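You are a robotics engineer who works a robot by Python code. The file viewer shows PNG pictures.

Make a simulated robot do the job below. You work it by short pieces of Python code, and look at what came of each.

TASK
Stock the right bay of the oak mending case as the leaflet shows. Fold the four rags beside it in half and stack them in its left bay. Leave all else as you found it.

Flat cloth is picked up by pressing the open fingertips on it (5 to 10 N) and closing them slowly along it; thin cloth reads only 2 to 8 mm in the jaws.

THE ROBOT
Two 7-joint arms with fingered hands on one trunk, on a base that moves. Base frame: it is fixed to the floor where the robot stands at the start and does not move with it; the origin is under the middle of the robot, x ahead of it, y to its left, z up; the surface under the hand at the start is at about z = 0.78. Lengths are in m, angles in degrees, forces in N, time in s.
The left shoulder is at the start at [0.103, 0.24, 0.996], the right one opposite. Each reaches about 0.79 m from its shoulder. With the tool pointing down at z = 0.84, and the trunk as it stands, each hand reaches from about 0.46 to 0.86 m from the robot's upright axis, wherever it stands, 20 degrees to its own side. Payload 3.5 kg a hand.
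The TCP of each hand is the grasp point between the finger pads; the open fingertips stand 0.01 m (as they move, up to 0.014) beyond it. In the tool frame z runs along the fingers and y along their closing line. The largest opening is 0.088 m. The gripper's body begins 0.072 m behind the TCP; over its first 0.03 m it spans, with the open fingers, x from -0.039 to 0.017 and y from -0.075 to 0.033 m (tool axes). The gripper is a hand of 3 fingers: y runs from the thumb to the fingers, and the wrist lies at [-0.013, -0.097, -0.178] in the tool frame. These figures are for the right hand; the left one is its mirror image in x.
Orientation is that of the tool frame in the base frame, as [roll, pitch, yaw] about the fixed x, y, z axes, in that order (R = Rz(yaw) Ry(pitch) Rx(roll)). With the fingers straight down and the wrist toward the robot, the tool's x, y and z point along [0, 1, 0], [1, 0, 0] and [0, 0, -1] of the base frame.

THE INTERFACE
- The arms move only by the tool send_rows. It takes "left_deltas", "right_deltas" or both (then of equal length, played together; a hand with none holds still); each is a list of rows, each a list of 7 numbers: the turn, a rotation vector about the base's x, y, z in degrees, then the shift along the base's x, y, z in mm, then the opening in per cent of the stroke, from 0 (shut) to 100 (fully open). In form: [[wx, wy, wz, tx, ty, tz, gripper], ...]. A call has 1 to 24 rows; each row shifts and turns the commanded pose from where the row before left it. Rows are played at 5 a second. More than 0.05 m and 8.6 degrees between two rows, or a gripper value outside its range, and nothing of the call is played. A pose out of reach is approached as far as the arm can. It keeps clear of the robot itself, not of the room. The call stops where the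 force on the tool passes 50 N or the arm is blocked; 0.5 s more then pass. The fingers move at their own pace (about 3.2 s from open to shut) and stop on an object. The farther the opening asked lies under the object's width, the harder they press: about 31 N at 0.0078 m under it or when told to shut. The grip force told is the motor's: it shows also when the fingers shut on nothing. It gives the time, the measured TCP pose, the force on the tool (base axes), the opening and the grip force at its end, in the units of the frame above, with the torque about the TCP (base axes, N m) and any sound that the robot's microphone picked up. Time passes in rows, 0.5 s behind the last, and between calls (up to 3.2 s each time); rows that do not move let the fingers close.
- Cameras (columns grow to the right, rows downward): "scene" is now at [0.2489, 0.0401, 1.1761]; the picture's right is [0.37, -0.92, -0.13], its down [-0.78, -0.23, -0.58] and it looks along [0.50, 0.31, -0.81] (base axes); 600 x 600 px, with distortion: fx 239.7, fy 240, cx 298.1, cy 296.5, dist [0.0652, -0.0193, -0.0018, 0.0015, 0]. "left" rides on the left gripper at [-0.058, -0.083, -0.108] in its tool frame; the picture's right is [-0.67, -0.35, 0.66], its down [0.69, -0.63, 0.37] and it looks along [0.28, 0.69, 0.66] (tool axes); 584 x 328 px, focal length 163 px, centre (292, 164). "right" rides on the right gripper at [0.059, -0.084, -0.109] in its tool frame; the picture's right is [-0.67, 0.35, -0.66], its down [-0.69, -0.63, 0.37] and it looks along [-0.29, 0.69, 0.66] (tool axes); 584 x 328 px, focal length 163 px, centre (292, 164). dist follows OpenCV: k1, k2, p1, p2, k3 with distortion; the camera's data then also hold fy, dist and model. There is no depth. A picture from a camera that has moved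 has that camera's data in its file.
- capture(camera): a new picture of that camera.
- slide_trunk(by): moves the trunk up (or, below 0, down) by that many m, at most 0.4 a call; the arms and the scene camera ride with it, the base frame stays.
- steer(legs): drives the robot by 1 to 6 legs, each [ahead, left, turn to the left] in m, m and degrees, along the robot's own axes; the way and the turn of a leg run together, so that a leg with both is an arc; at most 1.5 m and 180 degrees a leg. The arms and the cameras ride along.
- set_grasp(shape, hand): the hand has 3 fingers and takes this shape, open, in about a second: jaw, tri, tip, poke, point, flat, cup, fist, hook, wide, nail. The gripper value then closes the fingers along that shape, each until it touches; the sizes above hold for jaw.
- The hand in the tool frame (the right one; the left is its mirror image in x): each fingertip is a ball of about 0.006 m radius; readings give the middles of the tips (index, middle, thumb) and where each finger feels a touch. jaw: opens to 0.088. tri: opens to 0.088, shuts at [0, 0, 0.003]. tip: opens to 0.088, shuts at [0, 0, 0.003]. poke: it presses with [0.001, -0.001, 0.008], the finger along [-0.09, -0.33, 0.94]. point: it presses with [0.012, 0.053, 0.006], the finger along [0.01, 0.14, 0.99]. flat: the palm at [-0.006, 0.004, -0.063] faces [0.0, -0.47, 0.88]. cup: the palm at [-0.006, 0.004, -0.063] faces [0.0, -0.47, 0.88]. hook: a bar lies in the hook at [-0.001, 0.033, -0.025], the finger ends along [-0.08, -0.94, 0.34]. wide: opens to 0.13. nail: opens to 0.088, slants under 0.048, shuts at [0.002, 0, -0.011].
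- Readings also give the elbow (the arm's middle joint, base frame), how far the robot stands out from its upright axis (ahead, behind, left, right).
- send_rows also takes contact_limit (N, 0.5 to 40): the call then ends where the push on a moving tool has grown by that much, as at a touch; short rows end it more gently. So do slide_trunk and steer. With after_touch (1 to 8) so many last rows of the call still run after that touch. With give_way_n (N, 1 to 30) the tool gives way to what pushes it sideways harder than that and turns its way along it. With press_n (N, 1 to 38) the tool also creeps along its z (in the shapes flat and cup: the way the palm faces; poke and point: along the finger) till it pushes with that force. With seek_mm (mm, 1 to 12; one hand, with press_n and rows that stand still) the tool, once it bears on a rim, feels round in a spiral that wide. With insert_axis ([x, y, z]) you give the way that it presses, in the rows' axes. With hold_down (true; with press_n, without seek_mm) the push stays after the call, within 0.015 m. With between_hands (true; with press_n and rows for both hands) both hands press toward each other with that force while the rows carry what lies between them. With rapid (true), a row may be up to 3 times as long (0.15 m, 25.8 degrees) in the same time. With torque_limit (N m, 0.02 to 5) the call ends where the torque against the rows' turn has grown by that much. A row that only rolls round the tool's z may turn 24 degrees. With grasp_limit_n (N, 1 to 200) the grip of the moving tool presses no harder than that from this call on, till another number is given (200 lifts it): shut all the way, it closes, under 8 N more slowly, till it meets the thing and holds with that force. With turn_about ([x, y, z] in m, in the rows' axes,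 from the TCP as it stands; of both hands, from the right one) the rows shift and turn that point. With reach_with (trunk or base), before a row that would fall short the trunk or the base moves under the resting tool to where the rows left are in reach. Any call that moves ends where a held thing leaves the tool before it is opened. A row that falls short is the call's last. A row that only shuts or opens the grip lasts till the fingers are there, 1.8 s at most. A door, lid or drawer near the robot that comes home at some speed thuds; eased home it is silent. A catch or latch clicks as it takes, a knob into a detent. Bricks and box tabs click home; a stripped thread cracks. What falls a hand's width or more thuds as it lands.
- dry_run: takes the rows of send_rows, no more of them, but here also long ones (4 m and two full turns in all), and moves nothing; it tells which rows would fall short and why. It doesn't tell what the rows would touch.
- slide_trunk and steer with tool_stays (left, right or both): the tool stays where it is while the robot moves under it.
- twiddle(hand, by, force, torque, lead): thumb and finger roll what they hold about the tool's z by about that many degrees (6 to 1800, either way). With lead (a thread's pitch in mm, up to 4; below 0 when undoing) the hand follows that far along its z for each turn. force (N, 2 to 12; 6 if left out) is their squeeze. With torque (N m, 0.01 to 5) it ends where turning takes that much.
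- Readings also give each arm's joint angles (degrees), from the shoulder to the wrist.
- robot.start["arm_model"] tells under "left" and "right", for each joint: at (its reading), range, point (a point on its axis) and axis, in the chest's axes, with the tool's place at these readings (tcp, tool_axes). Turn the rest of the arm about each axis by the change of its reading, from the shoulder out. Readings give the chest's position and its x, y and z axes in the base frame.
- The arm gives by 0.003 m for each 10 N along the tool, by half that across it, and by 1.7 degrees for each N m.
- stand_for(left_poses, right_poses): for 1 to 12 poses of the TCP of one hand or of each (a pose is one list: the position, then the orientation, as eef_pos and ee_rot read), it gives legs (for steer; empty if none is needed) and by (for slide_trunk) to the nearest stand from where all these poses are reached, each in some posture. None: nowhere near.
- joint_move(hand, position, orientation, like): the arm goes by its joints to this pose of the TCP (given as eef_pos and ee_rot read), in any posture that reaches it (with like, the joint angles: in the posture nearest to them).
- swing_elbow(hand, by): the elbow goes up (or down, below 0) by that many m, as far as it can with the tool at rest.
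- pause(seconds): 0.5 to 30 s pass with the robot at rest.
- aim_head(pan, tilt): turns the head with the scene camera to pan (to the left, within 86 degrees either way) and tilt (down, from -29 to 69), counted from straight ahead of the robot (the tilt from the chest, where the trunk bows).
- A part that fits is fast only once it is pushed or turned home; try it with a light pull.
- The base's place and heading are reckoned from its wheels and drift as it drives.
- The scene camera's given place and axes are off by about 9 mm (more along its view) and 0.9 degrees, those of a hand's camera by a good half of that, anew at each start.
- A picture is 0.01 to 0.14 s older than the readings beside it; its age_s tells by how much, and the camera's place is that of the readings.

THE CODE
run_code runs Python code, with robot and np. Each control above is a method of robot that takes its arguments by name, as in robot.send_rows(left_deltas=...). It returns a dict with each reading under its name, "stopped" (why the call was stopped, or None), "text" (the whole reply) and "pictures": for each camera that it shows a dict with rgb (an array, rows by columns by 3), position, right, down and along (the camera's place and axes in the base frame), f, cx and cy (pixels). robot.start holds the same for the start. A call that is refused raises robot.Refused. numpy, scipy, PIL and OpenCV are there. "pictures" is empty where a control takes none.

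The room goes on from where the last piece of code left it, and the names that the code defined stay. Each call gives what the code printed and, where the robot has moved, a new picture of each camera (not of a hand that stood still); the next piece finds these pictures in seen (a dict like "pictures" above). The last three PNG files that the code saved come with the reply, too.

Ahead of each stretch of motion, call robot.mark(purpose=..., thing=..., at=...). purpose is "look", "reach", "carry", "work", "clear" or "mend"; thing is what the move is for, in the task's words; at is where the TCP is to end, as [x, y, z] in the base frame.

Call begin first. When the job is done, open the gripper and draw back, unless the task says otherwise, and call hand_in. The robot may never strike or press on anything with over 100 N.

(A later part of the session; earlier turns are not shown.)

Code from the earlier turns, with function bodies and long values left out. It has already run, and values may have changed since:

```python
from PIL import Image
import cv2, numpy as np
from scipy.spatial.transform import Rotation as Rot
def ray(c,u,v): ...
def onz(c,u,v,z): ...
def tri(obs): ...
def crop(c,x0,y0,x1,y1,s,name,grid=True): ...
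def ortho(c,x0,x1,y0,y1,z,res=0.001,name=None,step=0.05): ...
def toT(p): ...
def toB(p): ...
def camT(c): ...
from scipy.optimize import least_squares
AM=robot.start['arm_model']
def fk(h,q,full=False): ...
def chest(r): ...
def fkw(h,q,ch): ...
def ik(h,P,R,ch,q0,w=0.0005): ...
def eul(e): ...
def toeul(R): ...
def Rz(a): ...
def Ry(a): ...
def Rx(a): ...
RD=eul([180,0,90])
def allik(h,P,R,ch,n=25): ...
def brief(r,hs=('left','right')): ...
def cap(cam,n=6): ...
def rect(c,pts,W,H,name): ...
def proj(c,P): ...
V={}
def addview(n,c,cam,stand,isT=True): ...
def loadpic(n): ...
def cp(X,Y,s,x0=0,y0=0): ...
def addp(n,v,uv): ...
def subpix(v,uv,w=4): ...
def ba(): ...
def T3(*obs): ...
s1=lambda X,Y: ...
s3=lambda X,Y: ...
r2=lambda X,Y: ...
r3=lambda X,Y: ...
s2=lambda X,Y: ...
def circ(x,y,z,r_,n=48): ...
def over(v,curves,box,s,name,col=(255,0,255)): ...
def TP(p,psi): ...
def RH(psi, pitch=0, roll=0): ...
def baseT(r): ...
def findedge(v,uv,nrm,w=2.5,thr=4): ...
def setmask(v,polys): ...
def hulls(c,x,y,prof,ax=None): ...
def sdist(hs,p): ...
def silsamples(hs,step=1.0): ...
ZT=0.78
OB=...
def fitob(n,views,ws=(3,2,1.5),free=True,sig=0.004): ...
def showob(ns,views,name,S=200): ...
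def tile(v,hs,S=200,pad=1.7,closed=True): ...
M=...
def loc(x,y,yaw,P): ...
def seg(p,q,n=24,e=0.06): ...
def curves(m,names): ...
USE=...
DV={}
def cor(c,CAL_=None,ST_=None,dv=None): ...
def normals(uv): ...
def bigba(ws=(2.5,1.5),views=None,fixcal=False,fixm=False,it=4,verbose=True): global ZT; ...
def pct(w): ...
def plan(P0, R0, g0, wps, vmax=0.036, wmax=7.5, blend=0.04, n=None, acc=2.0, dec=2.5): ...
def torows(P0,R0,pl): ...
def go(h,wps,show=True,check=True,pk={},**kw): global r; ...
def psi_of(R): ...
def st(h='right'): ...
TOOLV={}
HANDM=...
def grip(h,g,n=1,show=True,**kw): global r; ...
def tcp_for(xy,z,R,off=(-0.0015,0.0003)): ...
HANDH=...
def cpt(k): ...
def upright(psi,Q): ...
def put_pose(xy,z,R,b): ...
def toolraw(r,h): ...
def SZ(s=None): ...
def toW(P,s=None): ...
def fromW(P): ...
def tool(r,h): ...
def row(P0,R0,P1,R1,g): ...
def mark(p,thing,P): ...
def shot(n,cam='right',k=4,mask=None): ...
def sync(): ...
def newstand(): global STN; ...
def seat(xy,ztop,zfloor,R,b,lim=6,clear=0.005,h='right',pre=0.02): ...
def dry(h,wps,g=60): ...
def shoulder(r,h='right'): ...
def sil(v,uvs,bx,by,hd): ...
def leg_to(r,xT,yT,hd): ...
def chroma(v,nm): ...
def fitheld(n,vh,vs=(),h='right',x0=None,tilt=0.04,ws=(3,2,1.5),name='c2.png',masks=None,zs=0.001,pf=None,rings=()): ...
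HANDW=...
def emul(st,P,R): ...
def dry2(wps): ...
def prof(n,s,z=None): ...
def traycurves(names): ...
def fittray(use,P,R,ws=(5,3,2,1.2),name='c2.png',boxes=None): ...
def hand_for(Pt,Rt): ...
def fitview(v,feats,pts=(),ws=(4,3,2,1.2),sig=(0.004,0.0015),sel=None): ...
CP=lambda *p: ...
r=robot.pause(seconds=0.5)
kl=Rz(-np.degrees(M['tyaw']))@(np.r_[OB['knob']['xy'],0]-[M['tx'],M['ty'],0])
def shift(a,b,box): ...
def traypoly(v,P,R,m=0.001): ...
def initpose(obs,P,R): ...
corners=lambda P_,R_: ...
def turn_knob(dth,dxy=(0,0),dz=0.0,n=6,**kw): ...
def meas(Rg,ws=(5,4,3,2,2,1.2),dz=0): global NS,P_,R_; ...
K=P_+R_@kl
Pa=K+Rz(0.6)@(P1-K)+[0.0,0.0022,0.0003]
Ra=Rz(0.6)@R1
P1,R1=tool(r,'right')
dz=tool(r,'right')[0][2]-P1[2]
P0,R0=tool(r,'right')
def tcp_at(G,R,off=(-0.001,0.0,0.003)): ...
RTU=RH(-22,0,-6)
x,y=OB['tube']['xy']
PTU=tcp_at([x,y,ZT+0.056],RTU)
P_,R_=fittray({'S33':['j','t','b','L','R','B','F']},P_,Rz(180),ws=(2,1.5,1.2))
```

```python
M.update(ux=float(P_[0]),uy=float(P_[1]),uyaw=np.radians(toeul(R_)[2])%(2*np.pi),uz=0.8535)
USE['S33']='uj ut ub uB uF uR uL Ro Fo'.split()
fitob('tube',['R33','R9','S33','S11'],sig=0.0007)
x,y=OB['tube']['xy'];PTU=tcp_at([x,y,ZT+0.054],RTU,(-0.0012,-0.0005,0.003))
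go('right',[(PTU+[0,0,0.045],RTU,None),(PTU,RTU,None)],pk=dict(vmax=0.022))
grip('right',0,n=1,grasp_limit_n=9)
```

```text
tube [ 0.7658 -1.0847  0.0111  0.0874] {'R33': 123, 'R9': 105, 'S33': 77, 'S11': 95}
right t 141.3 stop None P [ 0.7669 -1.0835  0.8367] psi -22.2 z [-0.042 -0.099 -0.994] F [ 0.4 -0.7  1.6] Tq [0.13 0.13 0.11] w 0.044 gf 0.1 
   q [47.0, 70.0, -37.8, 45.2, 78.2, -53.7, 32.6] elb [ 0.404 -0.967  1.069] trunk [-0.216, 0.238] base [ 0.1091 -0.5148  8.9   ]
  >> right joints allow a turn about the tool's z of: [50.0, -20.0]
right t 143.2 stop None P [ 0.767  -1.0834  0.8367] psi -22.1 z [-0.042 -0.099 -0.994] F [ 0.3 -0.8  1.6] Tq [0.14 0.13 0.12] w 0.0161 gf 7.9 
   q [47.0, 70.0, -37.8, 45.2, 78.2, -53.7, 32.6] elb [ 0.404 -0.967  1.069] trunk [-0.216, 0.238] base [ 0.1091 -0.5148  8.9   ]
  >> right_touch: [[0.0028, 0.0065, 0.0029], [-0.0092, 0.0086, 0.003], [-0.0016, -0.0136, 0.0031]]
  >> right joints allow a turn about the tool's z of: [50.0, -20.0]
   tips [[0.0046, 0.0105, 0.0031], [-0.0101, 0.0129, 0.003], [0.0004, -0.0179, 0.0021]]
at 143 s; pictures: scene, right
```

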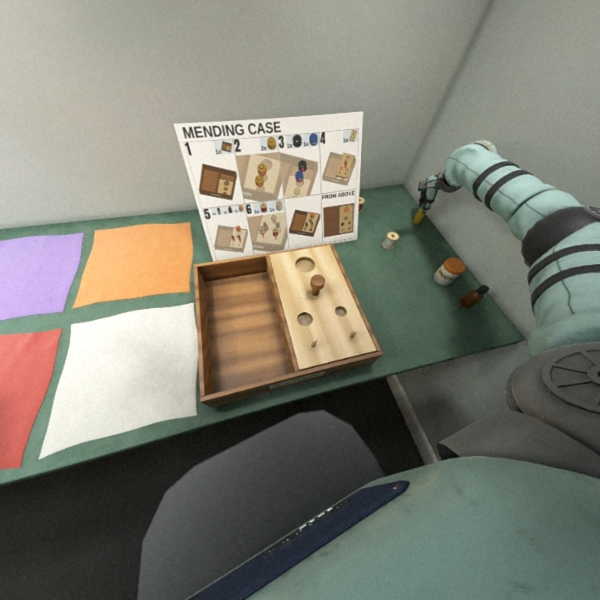

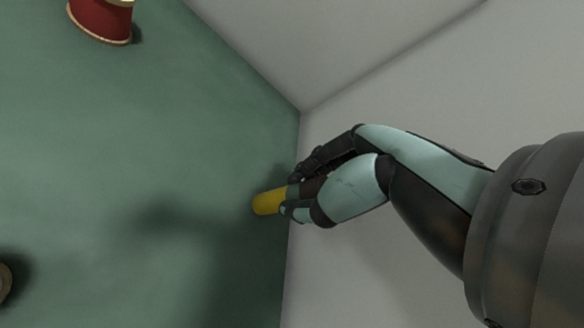

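```python
def upt(x,y): return loc(M['ux'],M['uy'],M['uyaw'],[[x,y,0]])[0,:2]
def held_init(n):
    P0,R0=tool(r,'right');b=R0.T@(np.r_[OB[n]['xy'],ZT]-P0);Q=R0.T@Rz(psi_of(R0))@RD
    return P0,R0,b,Q
P0,R0,b0,Q0=held_init('tube');print(b0)
R=upright(88,Q0);xy=upt(M['hs'],M['hy']);P=put_pose(xy,M['uz']+0.028,R,b0)
mark('carry','yellow tube',put_pose(xy,M['uz']-0.012,R,b0))
go('right',[(P0+[-0.003,0.003,0.05],R0,None),([0.69,-1.01,0.95],upright(-5,Q0),None),(P+[0.015,-0.07,0.02],upright(72,Q0),None),(P,R,None)]);print(r['right_fingertips'])
shot('R34',mask=HANDH+[[(246,195),(285,180),(322,172),(322,205),(285,222),(246,220)]]);shot('S34','scene')
```

```text
[ 0.0044 -0.0006  0.0563]
right t 148.2 stop None P [ 0.4759 -0.7043  0.9384] psi 88.1 z [ 0.103 -0.003 -0.995] F [-0.6  0.4  0.3] Tq [-0.02 -0.12  0.02] w 0.0158 gf 9.2 
   q [43.9, 106.7, -47.0, 139.4, 124.4, -41.8, -33.8] elb [ 0.302 -1.018  1.217] trunk [-0.216, 0.238] base [ 0.1091 -0.5148  8.9   ]
  >> right_touch: [[0.0039, 0.0061, 0.0035], [-0.0082, 0.0091, 0.003], [-0.0004, -0.0131, 0.0028]]
  >> right joints allow a turn about the tool's z of: [10.0, -190.0]
[[0.0062, 0.0092, 0.0023], [-0.0093, 0.0125, 0.0026], [-0.0002, -0.0176, 0.0019]]
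at 148 s; pictures: scene, right
```

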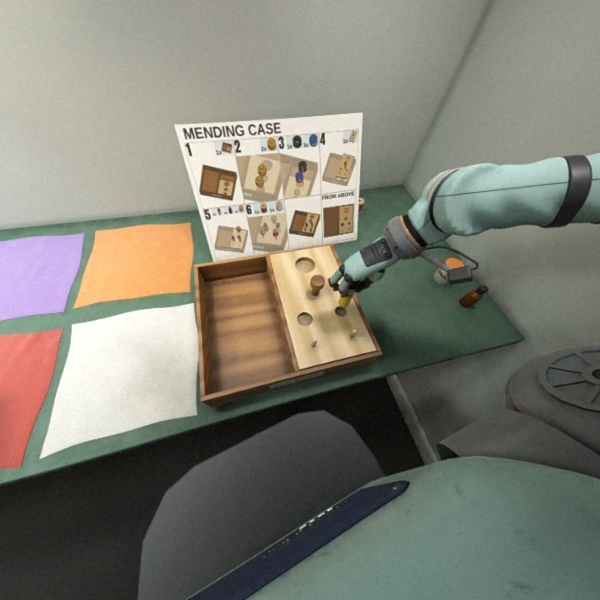

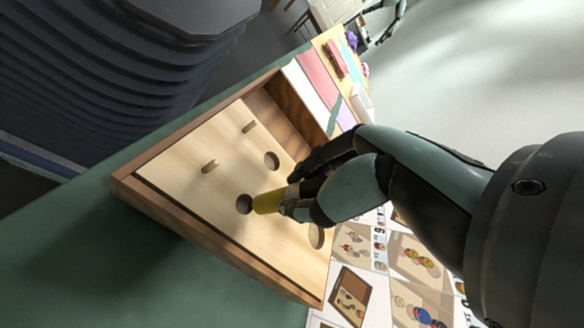

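```python
USE['R34']='ut ub uB uL uR Ro Fo'.split();USE['S34']='uj ub uB uR Fo'.split()
bigba((2,1.5),verbose=False);sync();print(DV['R34'],{k:round(M[k],4) for k in('ux','uy','uyaw','uz')},upt(M['hs'],M['hy']))
x0=[-0.001,-0.002,b0[2],*Rot.from_matrix(Q0).as_rotvec()[:2]]
_fh=fitheld
def fitheld2(n,vh,vs,b0,Q0,zg,pf,masks,ws=(3,2,1.5),rings=(),tilt=0.06,h='right',name='c2.png',fitr=0.0004):
    P,R,_=TOOLV[vh][h];views=[vh]+list(vs);cs={v:cor(v) for v in views};g0=b0-Q0@[0,0,zg]
    x=np.r_[g0,0,0,0,[q[0] for q in rings]];xi=x.copy()
    QQ=lambda x:Q0@Rot.from_rotvec([x[3],x[4],0]).as_matrix()
    def AX(x):
        Q=R@QQ(x)@np.diag([1,-1,-1.]);o=P+R@x[:3];return lambda A:(A-[0,0,zg])@Q.T+o
    H=lambda x,v:hulls(cs[v],0,0,[(a+x[5],b,c+x[5],d) for a,b,c,d in pf],ax=AX(x))
    G=lambda x,v,i:proj(cs[v],AX(x)(circ(0,0,rings[i][1],x[6+i],41)))
    old={v:V[v].get('mask') for v in views}
    for v in views:
        if v in masks: setmask(v,masks[v])
    for w in ws:
        E={};F={}
        for v in views:
            u,nn=silsamples(H(x,v));p,ok=findedge(v,u,nn,w);E[v]=p[ok]
            for i in range(len(rings)):
                u=G(x,v,i);nn=normals(u);p,ok=findedge(v,u,nn,min(w,2));F[v,i]=(p[ok],nn[ok],ok)
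        f=lambda x:np.concatenate([sdist(H(x,v),E[v])/0.4 for v in views]+[((G(x,v,i)[ok]-p)*nn).sum(1)/0.4 for (v,i),(p,nn,ok) in F.items()]+[(x[:2]-xi[:2])/0.002,[(x[2]-xi[2])/0.0007],x[3:5]/tilt,[x[5]/fitr],(x[6:]-xi[6:])/0.0005])
        x=least_squares(f,x,loss='cauchy',x_scale=1e-3).x
    for v in views: V[v]['mask']=old[v]
    Q=QQ(x);b=x[:3]+Q@[0,0,zg]
    print('held: at grip',x[:3]*1000,'extra tilt',np.degrees(x[3:5]),'bottom',b*1000,'dr',x[5]*1000,'rings',x[6:]*1000,{v:len(E[v]) for v in views})
    ims=[]
    for v in views:
        hs=H(x,v)+[G(x,v,i) for i in range(len(rings))];ims.append(tile(v,hs+[np.array([p,p+[.15,0],p+[0,.15]]) for p in E[v]],550,2.0))
    Image.fromarray(np.hstack(ims)).save(name)
    return b,Q
b,Q=fitheld2('tube','R34',['S34'],b0,Q0,0.054,[(0.0107,0,0.0107,0.05)],{'R34':[[(279,170),(330,150),(330,240),(279,240)]],'S34':[[(325,250),(380,250),(380,297),(352,297),(340,293),(325,293)]]})
over('R34',list(curves(M,USE['R34']).values()),(150,100,350,300),5,'c3.png');
```

```text
[-0.0015 -0.0004  0.0012  0.0001 -0.0002 -0.0001] {'ux': 0.521, 'uy': -0.6643, 'uyaw': 3.1385, 'uz': 0.8549} [ 0.476  -0.7042]
held: at grip [-4.1009 -1.7467  2.6397] extra tilt [-0.0995 -0.9484] bottom [ 0.8416 -1.5593 56.4127] dr 0.11638041488553635 rings [] {'R34': 66, 'S34': 30}
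at 148 s; pictures: c2.png, c3.png
```

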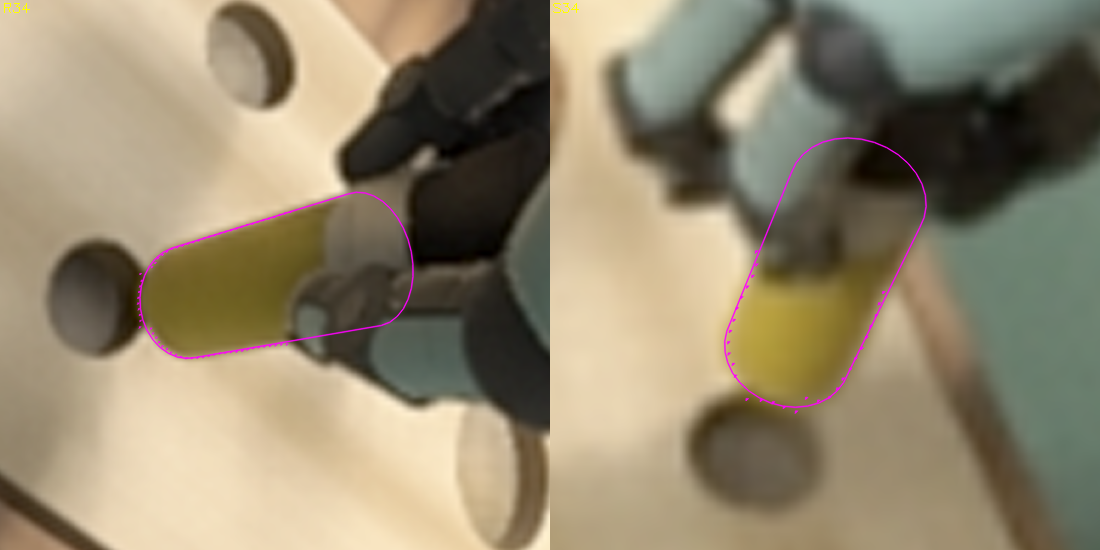

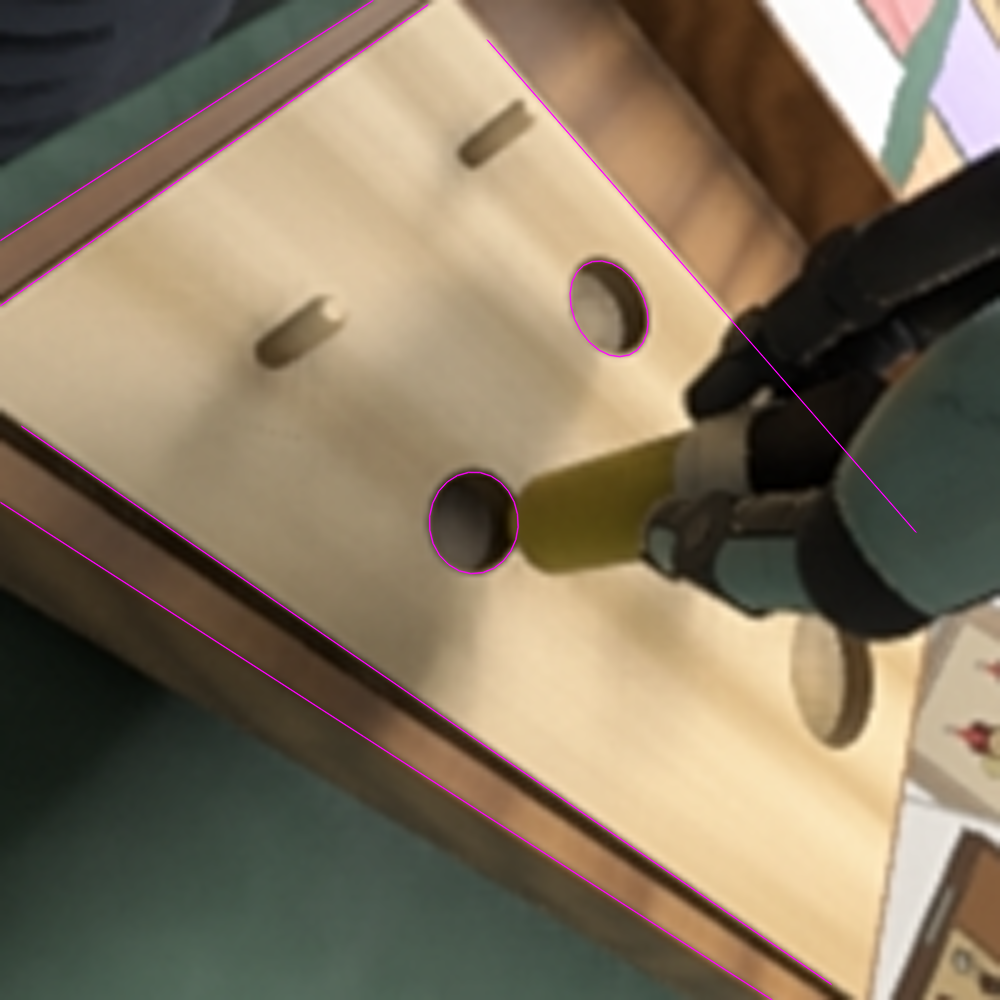

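```python
seat(upt(M['hs'],M['hy']),M['uz'],M['uz']-0.013,upright(88,Q),b,pre=0.008,lim=5.5)
```

```text
above [ 0.476  -0.7033  0.8597]
right t 150.8 stop None P [ 0.4715 -0.7022  0.8974] psi 88.0 z [ 0.09  -0.01  -0.996] F [ 1.2 -0.7  5.1] Tq [-0.05  0.12  0.03] w 0.0158 gf 9.4 
   q [40.1, 101.2, -50.4, 138.5, 112.7, -39.5, -30.0] elb [ 0.315 -1.02   1.189] trunk [-0.216, 0.238] base [ 0.1091 -0.5148  8.9   ]
  >> right_touch: [[0.0037, 0.0069, 0.0029], [-0.0082, 0.0092, 0.0025], [0.0004, -0.0133, 0.0021]]
  >> right joints allow a turn about the tool's z of: [10.0, -200.0]
bottom [ 0.4757 -0.7042  0.8412] aim [ 0.476  -0.7042] 0.8419317555511816
at 151 s; pictures: scene, right
```

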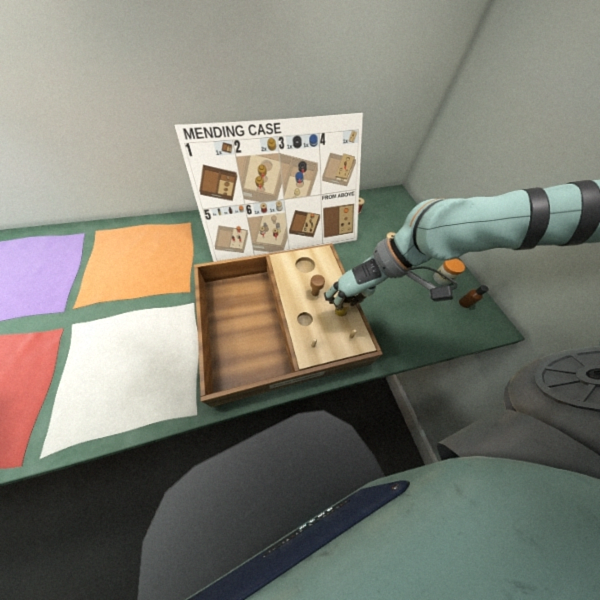

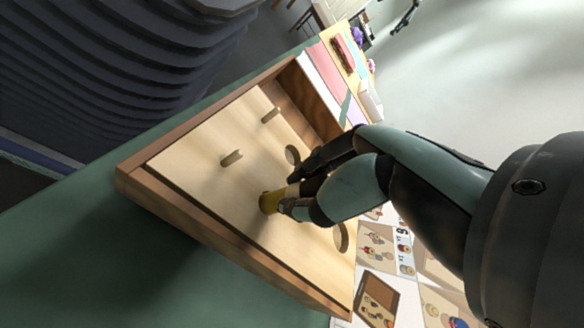

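```python
P0,R0=tool(r,'right')
mark('clear','yellow tube',P0+[0,0,0.07])
grip('right',pct(0.046),show=False)
RB=RH(-15);x,y=OB['bottle']['xy'];PB=tcp_at([x,y,ZT+0.034],RB,(-0.0015,-0.001,0.003))
mark('reach','brown bottle',PB)
go('right',[(P0+[0,0,0.07],R0,None),([0.48,-0.80,0.975],RH(65),pct(0.048)),(PB+[0.003,0.03,0.12],RH(-8),pct(0.048)),(PB+[0,0,0.07],RB,pct(0.048))],pk=dict(wmax=8.2,blend=0.025))
shot('R35',mask=HANDM);shot('S35','scene')
fitob('bottle',['R35','R5','R16','S3','S33'],sig=0.001);fitob('jar',['R35','R5','R3','S3','S33'],sig=0.001)
showob(['bottle','jar'],['R35','R5','S33'],'c1.png',350);crop(V['S35'],260,230,400,380,6,'c2.png')
```

```text
right t 156.4 stop None P [ 0.4606 -1.055   0.8867] psi -15.0 z [-0.002  0.    -1.   ] F [ 0.2 -0.6  1.3] Tq [0.   0.06 0.01] w 0.0468 gf 0.0 
   q [38.5, 132.9, -91.3, 119.8, 140.8, 8.0, -24.1] elb [ 0.211 -0.991  1.306] trunk [-0.216, 0.238] base [ 0.1091 -0.5148  8.9   ]
  >> right joints allow a turn about the tool's z of: [30.0, 0.0]
bottle [ 0.4589 -1.0538  0.0138  0.0438  0.0082  0.0713] {'R35': 136, 'R5': 128, 'R16': 139, 'S3': 85, 'S33': 90}
jar [ 0.5432 -1.0413  0.023   0.0561  0.0233  0.0592] {'R35': 140, 'R5': 124, 'R3': 94, 'S3': 82, 'S33': 91}
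at 156 s; pictures: scene, right, c1.png, c2.png
```

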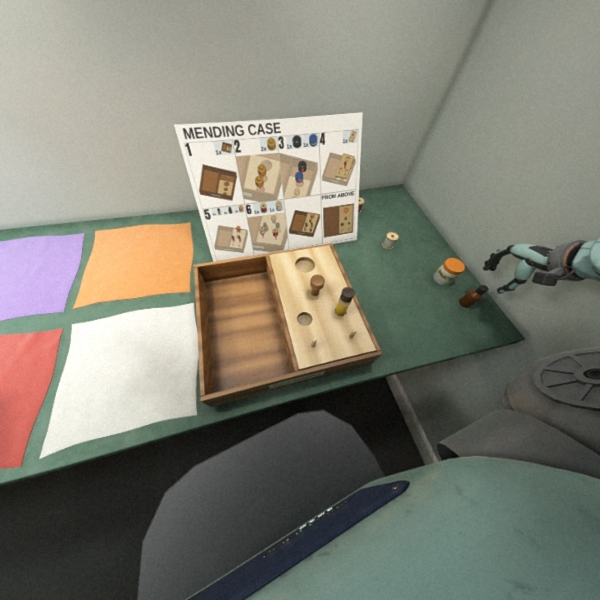

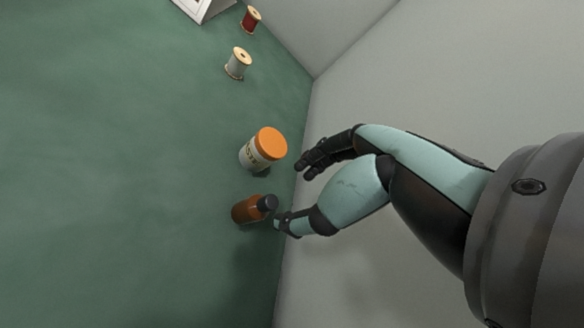

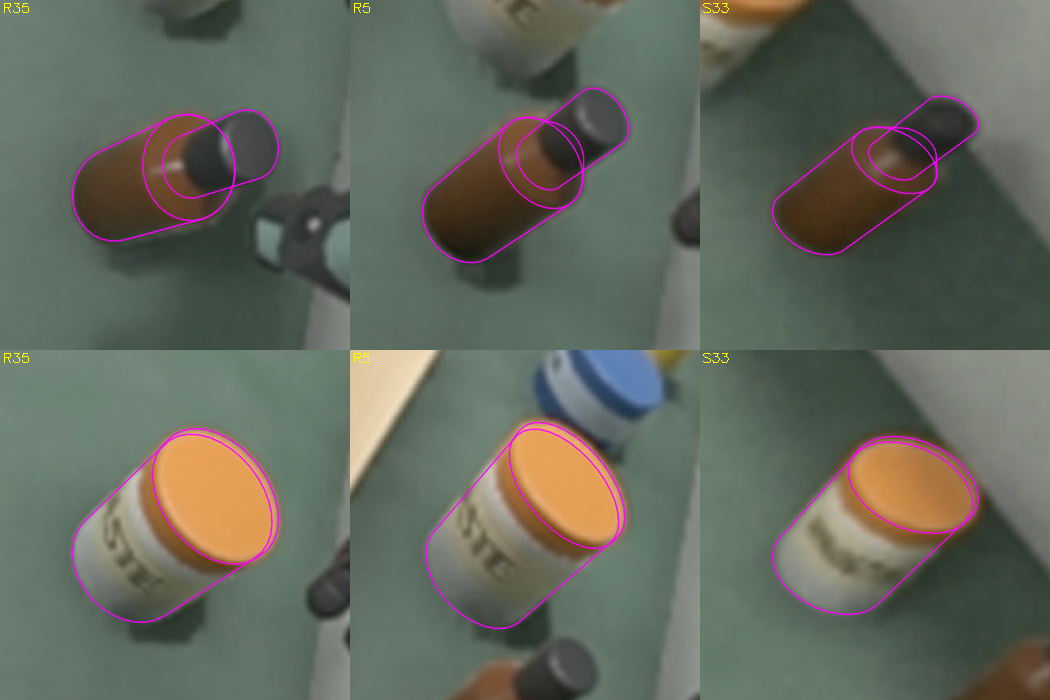

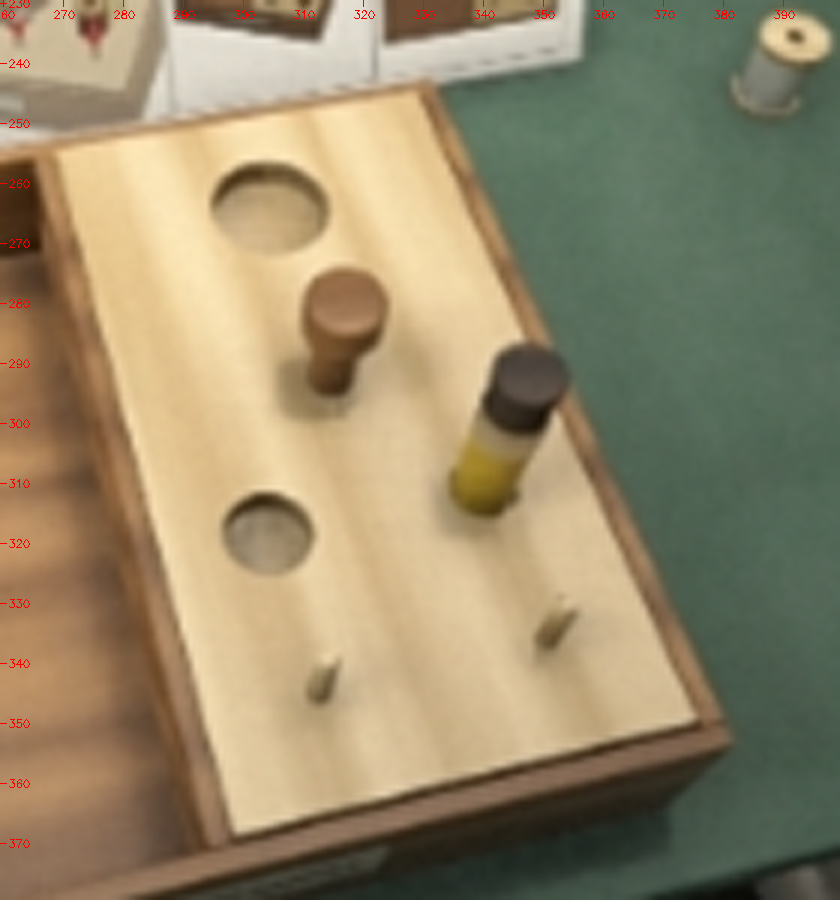

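```python
def sweep(h,dz,n=14):
    ch=chest(r);q=np.array(r[h+'_joint angles']);P,R,pts=fkw(h,q,ch);c,C=ch;rg=np.array(AM[h]['range'])
    Pc,Rc=fk(h,q);z0=pts[3][2]
    for z in np.linspace(z0,z0+dz,n+1)[1:]:
        q0=q.copy()
        def f(q):
            p,r_,pt,_=fk(h,q,True);return np.r_[(p-Pc)*30,Rot.from_matrix(r_@Rc.T).as_rotvec()*6,((C@pt[3]+c)[2]-z)*5,(q-q0)*1e-4]
        s=least_squares(f,np.clip(q,rg[:,0]+.1,rg[:,1]-.1),bounds=(rg[:,0],rg[:,1]));q=s.x
        print(q.round(0),toW(toT(fkw(h,q,ch)[2][3])).round(3),round(np.abs(s.fun[:6]).max(),3))
sweep('right',-0.28)
x,y=OB['bottle']['xy'];PB=tcp_at([x,y,ZT+0.034],RB,(-0.0012,-0.001,0.003))
print(dry('right',[(PB,RB),(PB+[0,0,0.09],RB),([0.48,-0.85,0.985],RH(50)),([0.476,-0.65,0.985],RH(100)),([0.476,-0.625,0.88],RH(110))]))
```

```text
[ 47. 133. -97. 120. 164.   6. -49.] [ 0.198 -0.997  1.297] 0.012
[ 48. 133. -98. 120. 164.   6. -49.] [ 0.197 -0.997  1.296] 0.029
[ 49. 133. -99. 119. 164.   6. -50.] [ 0.195 -0.998  1.295] 0.048
[  50.  133. -100.  119.  164.    6.  -50.] [ 0.194 -0.999  1.293] 0.066
[  51.  133. -101.  119.  164.    6.  -50.] [ 0.193 -0.999  1.292] 0.085
[  52.  133. -102.  119.  164.    6.  -51.] [ 0.191 -1.     1.291] 0.104
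[  53.  133. -103.  119.  164.    6.  -51.] [ 0.19  -1.001  1.289] 0.124
[  54.  133. -104.  119.  164.    6.  -51.] [ 0.188 -1.001  1.288] 0.144
[  55.  133. -104.  119.  164.    5.  -52.] [ 0.187 -1.002  1.287] 0.164
[  56.  133. -105.  119.  164.    5.  -52.] [ 0.185 -1.002  1.285] 0.185
[  57.  133. -106.  119.  164.    5.  -52.] [ 0.184 -1.003  1.284] 0.206
[  58.  133. -107.  118.  164.    5.  -53.] [ 0.182 -1.004  1.282] 0.227
[  60.  133. -108.  118.  164.    5.  -53.] [ 0.181 -1.004  1.281] 0.249
[  61.  133. -109.  118.  164.    5.  -53.] [ 0.179 -1.005  1.279] 0.271
every row is in reach
at 156 s; pictures: scene
```

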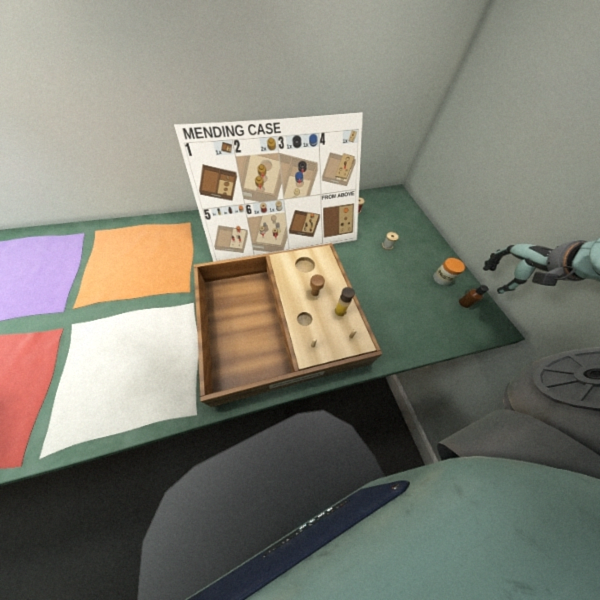

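```python
go('right',[(PB+[0,0,0.04],RB,None),(PB,RB,None)],pk=dict(vmax=0.022))
Pn,Rn=tool(r,'right');err=np.linalg.norm(Pn-PB);print(err)
assert err<0.002
grip('right',0,n=1,grasp_limit_n=10)
```

```text
right t 158.1 stop None P [ 0.4602 -1.0531  0.8174] psi -15.0 z [-0.002 -0.001 -1.   ] F [-0.1 -0.1  2.7] Tq [-0.06  0.1   0.06] w 0.0468 gf 0.1 
   q [35.7, 120.9, -95.0, 115.3, 135.1, 19.3, -25.7] elb [ 0.246 -1.015  1.259] trunk [-0.216, 0.238] base [ 0.1091 -0.5148  8.9   ]
  >> right joints allow a turn about the tool's z of: [10.0, 0.0]
0.0004024967153298917
right t 159.8 stop None P [ 0.4603 -1.053   0.8174] psi -15.0 z [-0.002 -0.001 -1.   ] F [-0.1 -0.1  2.7] Tq [-0.06  0.1   0.07] w 0.0217 gf 6.7 
   q [35.7, 120.9, -95.0, 115.3, 135.1, 19.3, -25.7] elb [ 0.246 -1.015  1.259] trunk [-0.216, 0.238] base [ 0.1091 -0.5148  8.9   ]
  >> right_touch: [[0.0041, 0.0122, 0.0042], [-0.009, 0.0122, 0.0043], [-0.0006, -0.0162, 0.0033]]
  >> right joints allow a turn about the tool's z of: [10.0, 0.0]
   tips [[0.005, 0.0149, 0.0031], [-0.0096, 0.0163, 0.0042], [0.0001, -0.0202, 0.0021]]
at 160 s; pictures: scene, right
```

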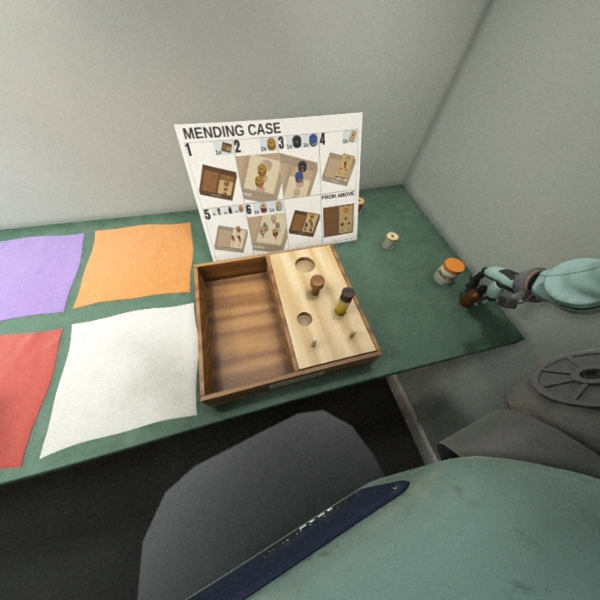

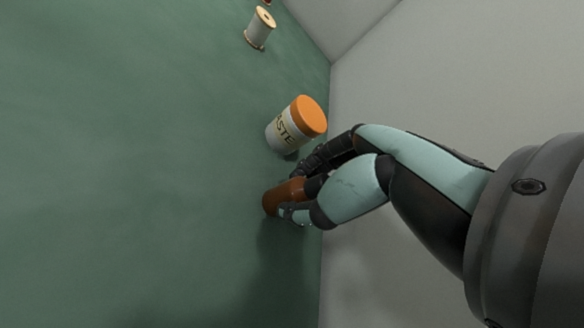

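```python
P0,R0,b0,Q0=held_init('bottle');print(b0)
R=upright(108,Q0);xy=upt(M['hs'],-M['hy']);P=put_pose(xy,M['uz']+0.03,R,b0)
mark('carry','brown bottle',put_pose(xy,M['uz']-0.013,R,b0))
go('right',[(P0+[0,0,0.08],R0,None),([0.485,-0.90,0.985],upright(38,Q0),None),([0.485,-0.73,0.99],upright(90,Q0),None),(P+[0,0,0.066],R,None),(P,R,None)],pk=dict(blend=0.022,wmax=8.4,vmax=0.042,acc=1.6,dec=2));print(r['right_fingertips'])
shot('R36',mask=HANDH+[[(258,190),(285,175),(322,172),(322,205),(285,222),(258,220)]]);shot('S36','scene')
```

```text
[-0.0011 -0.0012  0.0374]
right t 164.3 stop None P [ 0.4749 -0.6227  0.9223] psi 107.5 z [ 0.001  0.004 -1.   ] F [ 0.8 -0.1  1.2] Tq [-0.14  0.05  0.15] w 0.022 gf 6.7 
   q [77.4, 84.1, -77.6, 131.0, 128.3, -53.3, -33.9] elb [ 0.408 -0.971  1.179] trunk [-0.216, 0.238] base [ 0.1091 -0.5148  8.9   ]
  >> right_touch: [[0.0041, 0.0115, 0.003], [-0.0079, 0.0115, 0.0041], [-0.0007, -0.0167, 0.002]]
  >> right joints allow a turn about the tool's z of: [30.0, -210.0]
[[0.005, 0.0149, 0.0031], [-0.0085, 0.0158, 0.0044], [-0.0002, -0.0215, 0.0021]]
at 164 s; pictures: scene, right
```

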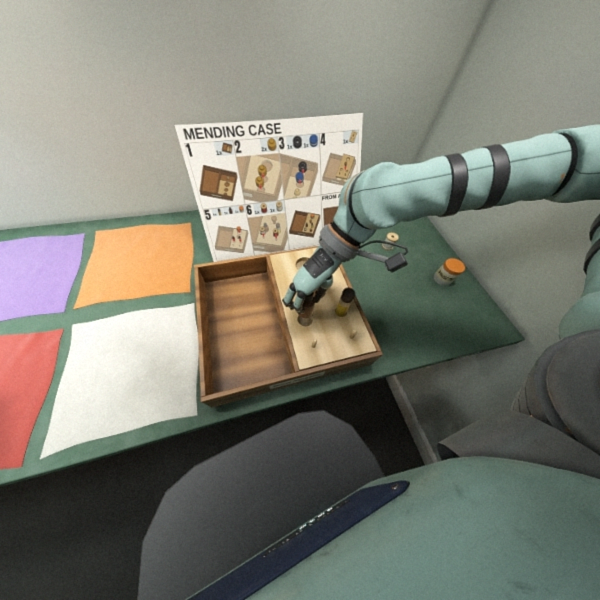

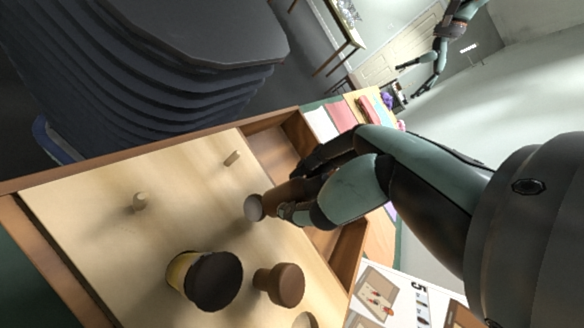

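```python
USE['R36']='ub uB uL uR Fo'.split()
bigba((2,1.5),verbose=False);sync();print(DV['R36'],{k:round(M[k],4) for k in('ux','uy','uyaw','uz')},upt(M['hs'],-M['hy']))
b,Q=fitheld2('bottle','R36',[],b0,Q0,0.034,prof('bottle',OB['bottle']['s'],0.0)[:2],{'R36':HANDH+[[(292,160),(330,150),(330,240),(292,240)]]},tilt=0.03)
def circum(t):
    t=np.array(t)[:,:2];A=2*(t[1:]-t[0]);c=np.linalg.solve(A,(t[1:]**2).sum(1)-(t[0]**2).sum());return c*1000,np.linalg.norm(t[0]-c)*1000
print(circum(r['right_fingertips']))
over('R36',list(curves(M,USE['R36']).values()),(150,100,350,300),5,'c3.png');
```

```text
[-0.0011  0.0001 -0.001   0.0001 -0.0001 -0.0002] {'ux': 0.521, 'uy': -0.6642, 'uyaw': 3.1385, 'uz': 0.8549} [ 0.4762 -0.624 ]
held: at grip [-3.0359 -1.9486  3.2967] extra tilt [-0.3327 -0.9075] bottom [-3.515  -1.6919 37.2924] dr 0.2412737051102333 rings [] {'R36': 61}
(array([-2.9425, -2.5368]), np.float64(19.160487676540175))
at 164 s; pictures: c2.png, c3.png
```

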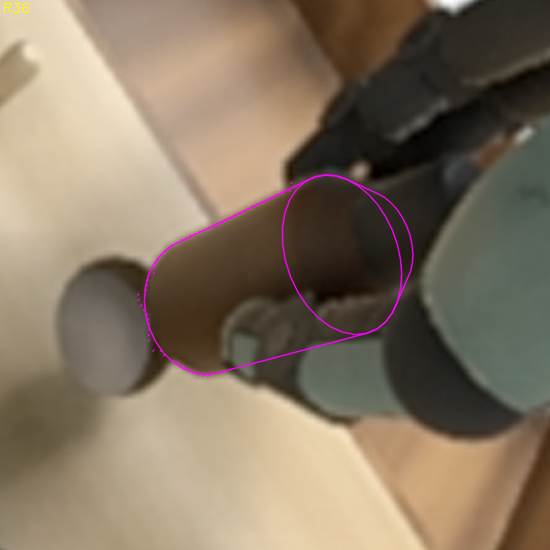

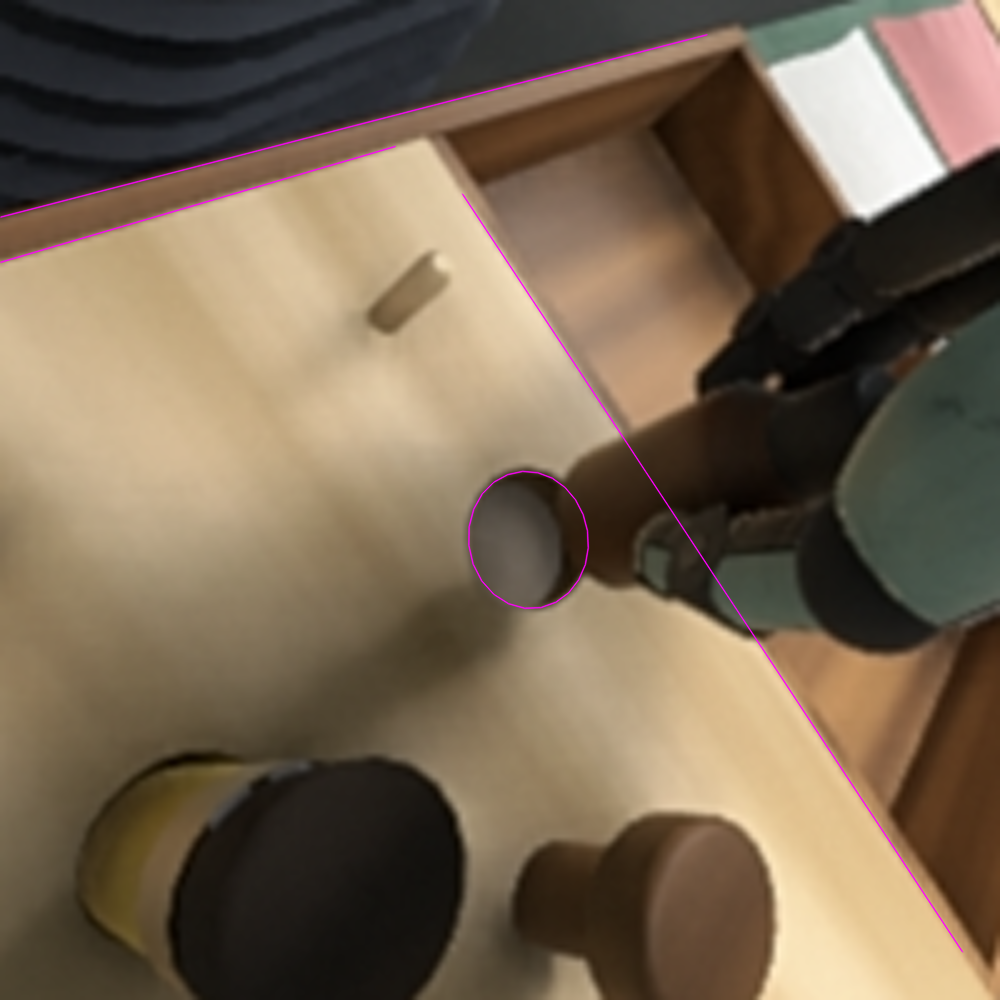

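```python
b[:2]=[-0.0032,-0.002]
Qh=Rot.from_rotvec(Rot.from_matrix(Q).as_rotvec()*0.6).as_matrix()
seat(upt(M['hs'],-M['hy']),M['uz'],M['uz']-0.013,upright(108,Qh),b,pre=0.008,lim=5.5)
```

```text
above [ 0.4767 -0.625   0.86  ]
right t 166.8 stop None P [ 0.4721 -0.6228  0.8783] psi 108.0 z [-0.005 -0.002 -1.   ] F [-0.5 -1.6  6.6] Tq [-0.1   0.02  0.07] w 0.0223 gf 9.7 
   q [72.1, 80.3, -79.7, 128.8, 121.3, -49.9, -35.8] elb [ 0.416 -0.966  1.154] trunk [-0.216, 0.238] base [ 0.1091 -0.5148  8.8   ]
  >> right_touch: [[0.0039, 0.0106, 0.003], [-0.009, 0.012, 0.0034], [-0.0005, -0.0171, 0.0016]]
  >> right joints allow a turn about the tool's z of: [40.0, -220.0]
bottom [ 0.4756 -0.6237  0.841 ] aim [ 0.4762 -0.624 ] 0.8418982028529592
at 167 s; pictures: scene, right
```

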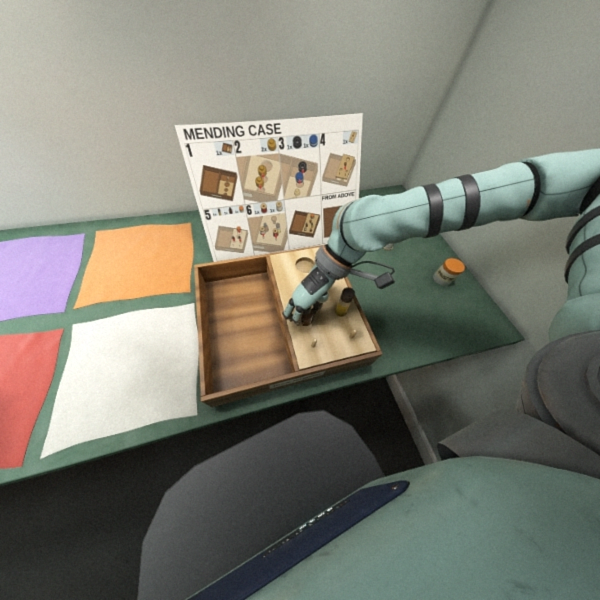

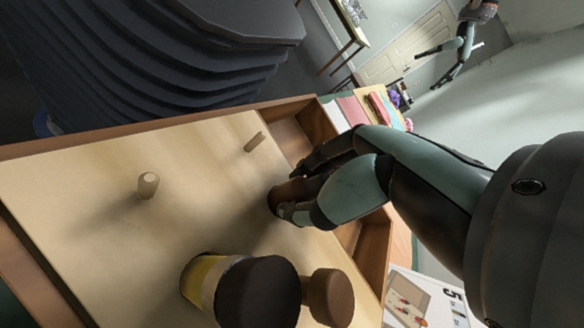

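```python
P0,R0=tool(r,'right')
mark('clear','brown bottle',P0+[0,0,0.09])
grip('right',pct(0.044),show=False)
go('right',[(P0+[0,0,0.09],R0,None)],show=False)
RJ=RH(-15);x,y=OB['jar']['xy'];PJ=tcp_at([x,y,ZT+0.036],RJ,(-0.0015,-0.001,0.003))
mark('reach','paste jar',PJ)
r=robot.swing_elbow(hand='right',by=-0.17);st()
go('right',[([0.51,-0.80,0.972],RH(62),pct(0.058)),(PJ+[0.0,0.03,0.12],RH(-8),pct(0.066)),(PJ+[0,0,0.065],RJ,pct(0.066))],pk=dict(wmax=8.2,blend=0.03))
shot('R37',mask=HANDM);shot('S37','scene')
fitob('jar',['R37','R35','R5','S33'],sig=0.001)
showob(['jar'],['R37','R35','S33'],'c1.png',350);crop(V['S37'],260,230,400,380,6,'c2.png')
```

```text
right t 172.3 stop None P [ 0.4722 -0.622   0.9666] psi 108.0 z [-0.007 -0.002 -1.   ] F [-0.1  0.2  0.1] Tq [-0.09  0.02  0.09] w 0.0437 gf 0.1 
   q [41.1, 60.9, -18.8, 130.2, 133.8, -101.8, -1.0] elb [ 0.402 -0.952  1.029] trunk [-0.217, 0.238] base [ 0.1091 -0.5148  8.8   ]
right t 176.9 stop None P [ 0.5456 -1.04    0.8844] psi -14.8 z [-0.007  0.    -1.   ] F [ 0.5 -0.2  0.8] Tq [0.07 0.08 0.03] w 0.0663 gf 0.0 
   q [-17.1, 55.8, 37.9, 109.3, 78.6, -85.1, 41.0] elb [ 0.169 -1.01   0.993] trunk [-0.217, 0.238] base [ 0.1091 -0.5148  8.9   ]
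  >> right joints allow a turn about the tool's z of: [80.0, -120.0]
jar [ 0.5428 -1.0412  0.0232  0.0559  0.0232  0.0592] {'R37': 147, 'R35': 140, 'R5': 123, 'S33': 92}
at 177 s; pictures: scene, right, c1.png, c2.png
```

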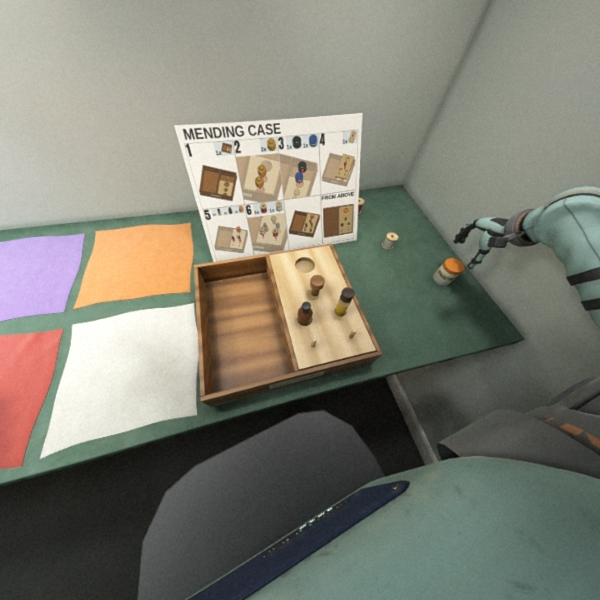

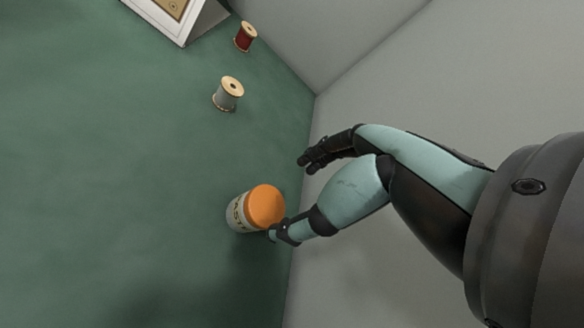

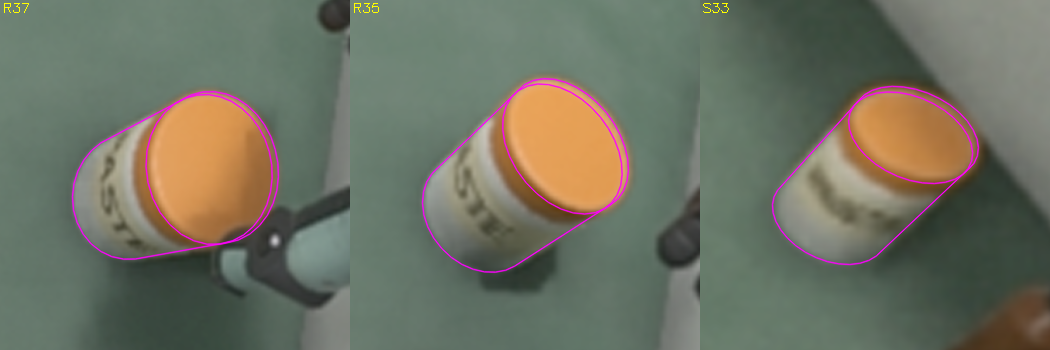

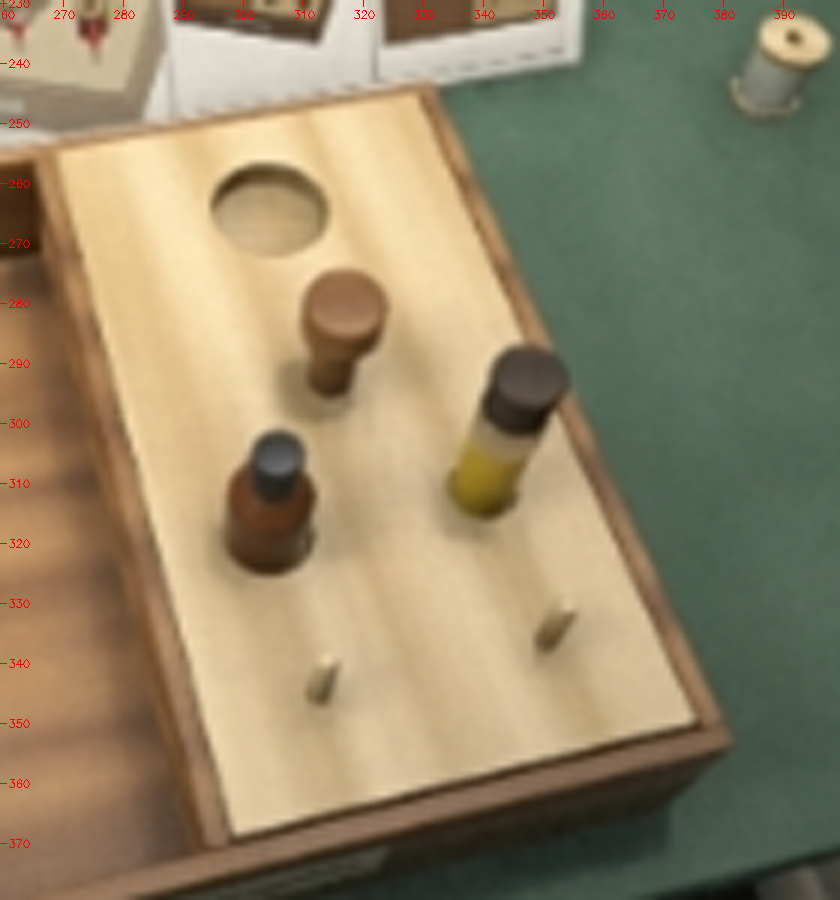

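```python
x,y=OB['jar']['xy'];PJ=tcp_at([x,y,ZT+0.038],RJ,(-0.0018,-0.001,0.003))
go('right',[(PJ+[0,0,0.035],RJ,None),(PJ,RJ,None)],pk=dict(vmax=0.022),show=False)
grip('right',0,n=1,grasp_limit_n=13)
assert 'right_touch' in r and len(r['right_touch'])>=2
P0,R0,b0,Q0=held_init('jar');print(b0)
R=upright(75,Q0);xy=upt(M['hj'],0);P=put_pose(xy,M['uz']+0.03,R,b0)
mark('carry','paste jar',put_pose(xy,M['uz']-0.013,R,b0))
go('right',[(P0+[0,0,0.06],R0,None),([0.58,-0.95,0.94],upright(10,Q0),None),(P+[0.003,-0.07,0.018],upright(65,Q0),None),(P,R,None)]);print(r['right_fingertips'],circum(r['right_fingertips']))
shot('R38',mask=HANDW+[[(248,190),(285,165),(330,160),(330,215),(285,228),(248,222)]]);shot('S38','scene')
```

```text
right t 180.2 stop None P [ 0.5434 -1.0393  0.8205] psi -14.8 z [ 0.001 -0.004 -1.   ] F [1.  0.4 0.8] Tq [ 0.03  0.2  -0.01] w 0.0378 gf 12.9 
   q [-14.9, 47.7, 32.8, 105.6, 69.0, -77.6, 33.6] elb [ 0.163 -0.985  0.956] trunk [-0.217, 0.238] base [ 0.1091 -0.5148  8.9   ]
  >> right_touch: [[0.0035, 0.0195, 0.0029], [-0.0077, 0.0198, 0.003], [0.0001, -0.0238, 0.0025]]
  >> right joints allow a turn about the tool's z of: [170.0, -260.0]
   tips [[0.0048, 0.0234, 0.0041], [-0.0082, 0.0239, 0.0025], [0.0009, -0.0281, 0.0031]]
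[-0.0018 -0.0001  0.0405]
right t 184.6 stop None P [ 0.6148 -0.665   0.9248] psi 74.6 z [-0.006  0.004 -1.   ] F [-0.2  0.7 -0.3] Tq [-0.14 -0.08  0.06] w 0.0363 gf 13.1 
   q [37.4, 55.4, -13.9, 108.8, 112.6, -96.5, 3.2] elb [ 0.395 -0.939  1.   ] trunk [-0.217, 0.238] base [ 0.1091 -0.5148  8.9   ]
  >> right_touch: [[0.0036, 0.0185, 0.0035], [-0.0078, 0.0204, 0.0025], [-0.0013, -0.0247, 0.0034]]
  >> right joints allow a turn about the tool's z of: [110.0, -80.0]
[[0.0048, 0.0234, 0.0041], [-0.0082, 0.0239, 0.0025], [-0.0009, -0.0282, 0.0034]] (array([-2.6822, -1.8883]), np.float64(26.371992842301754))
at 185 s; pictures: scene, right
```

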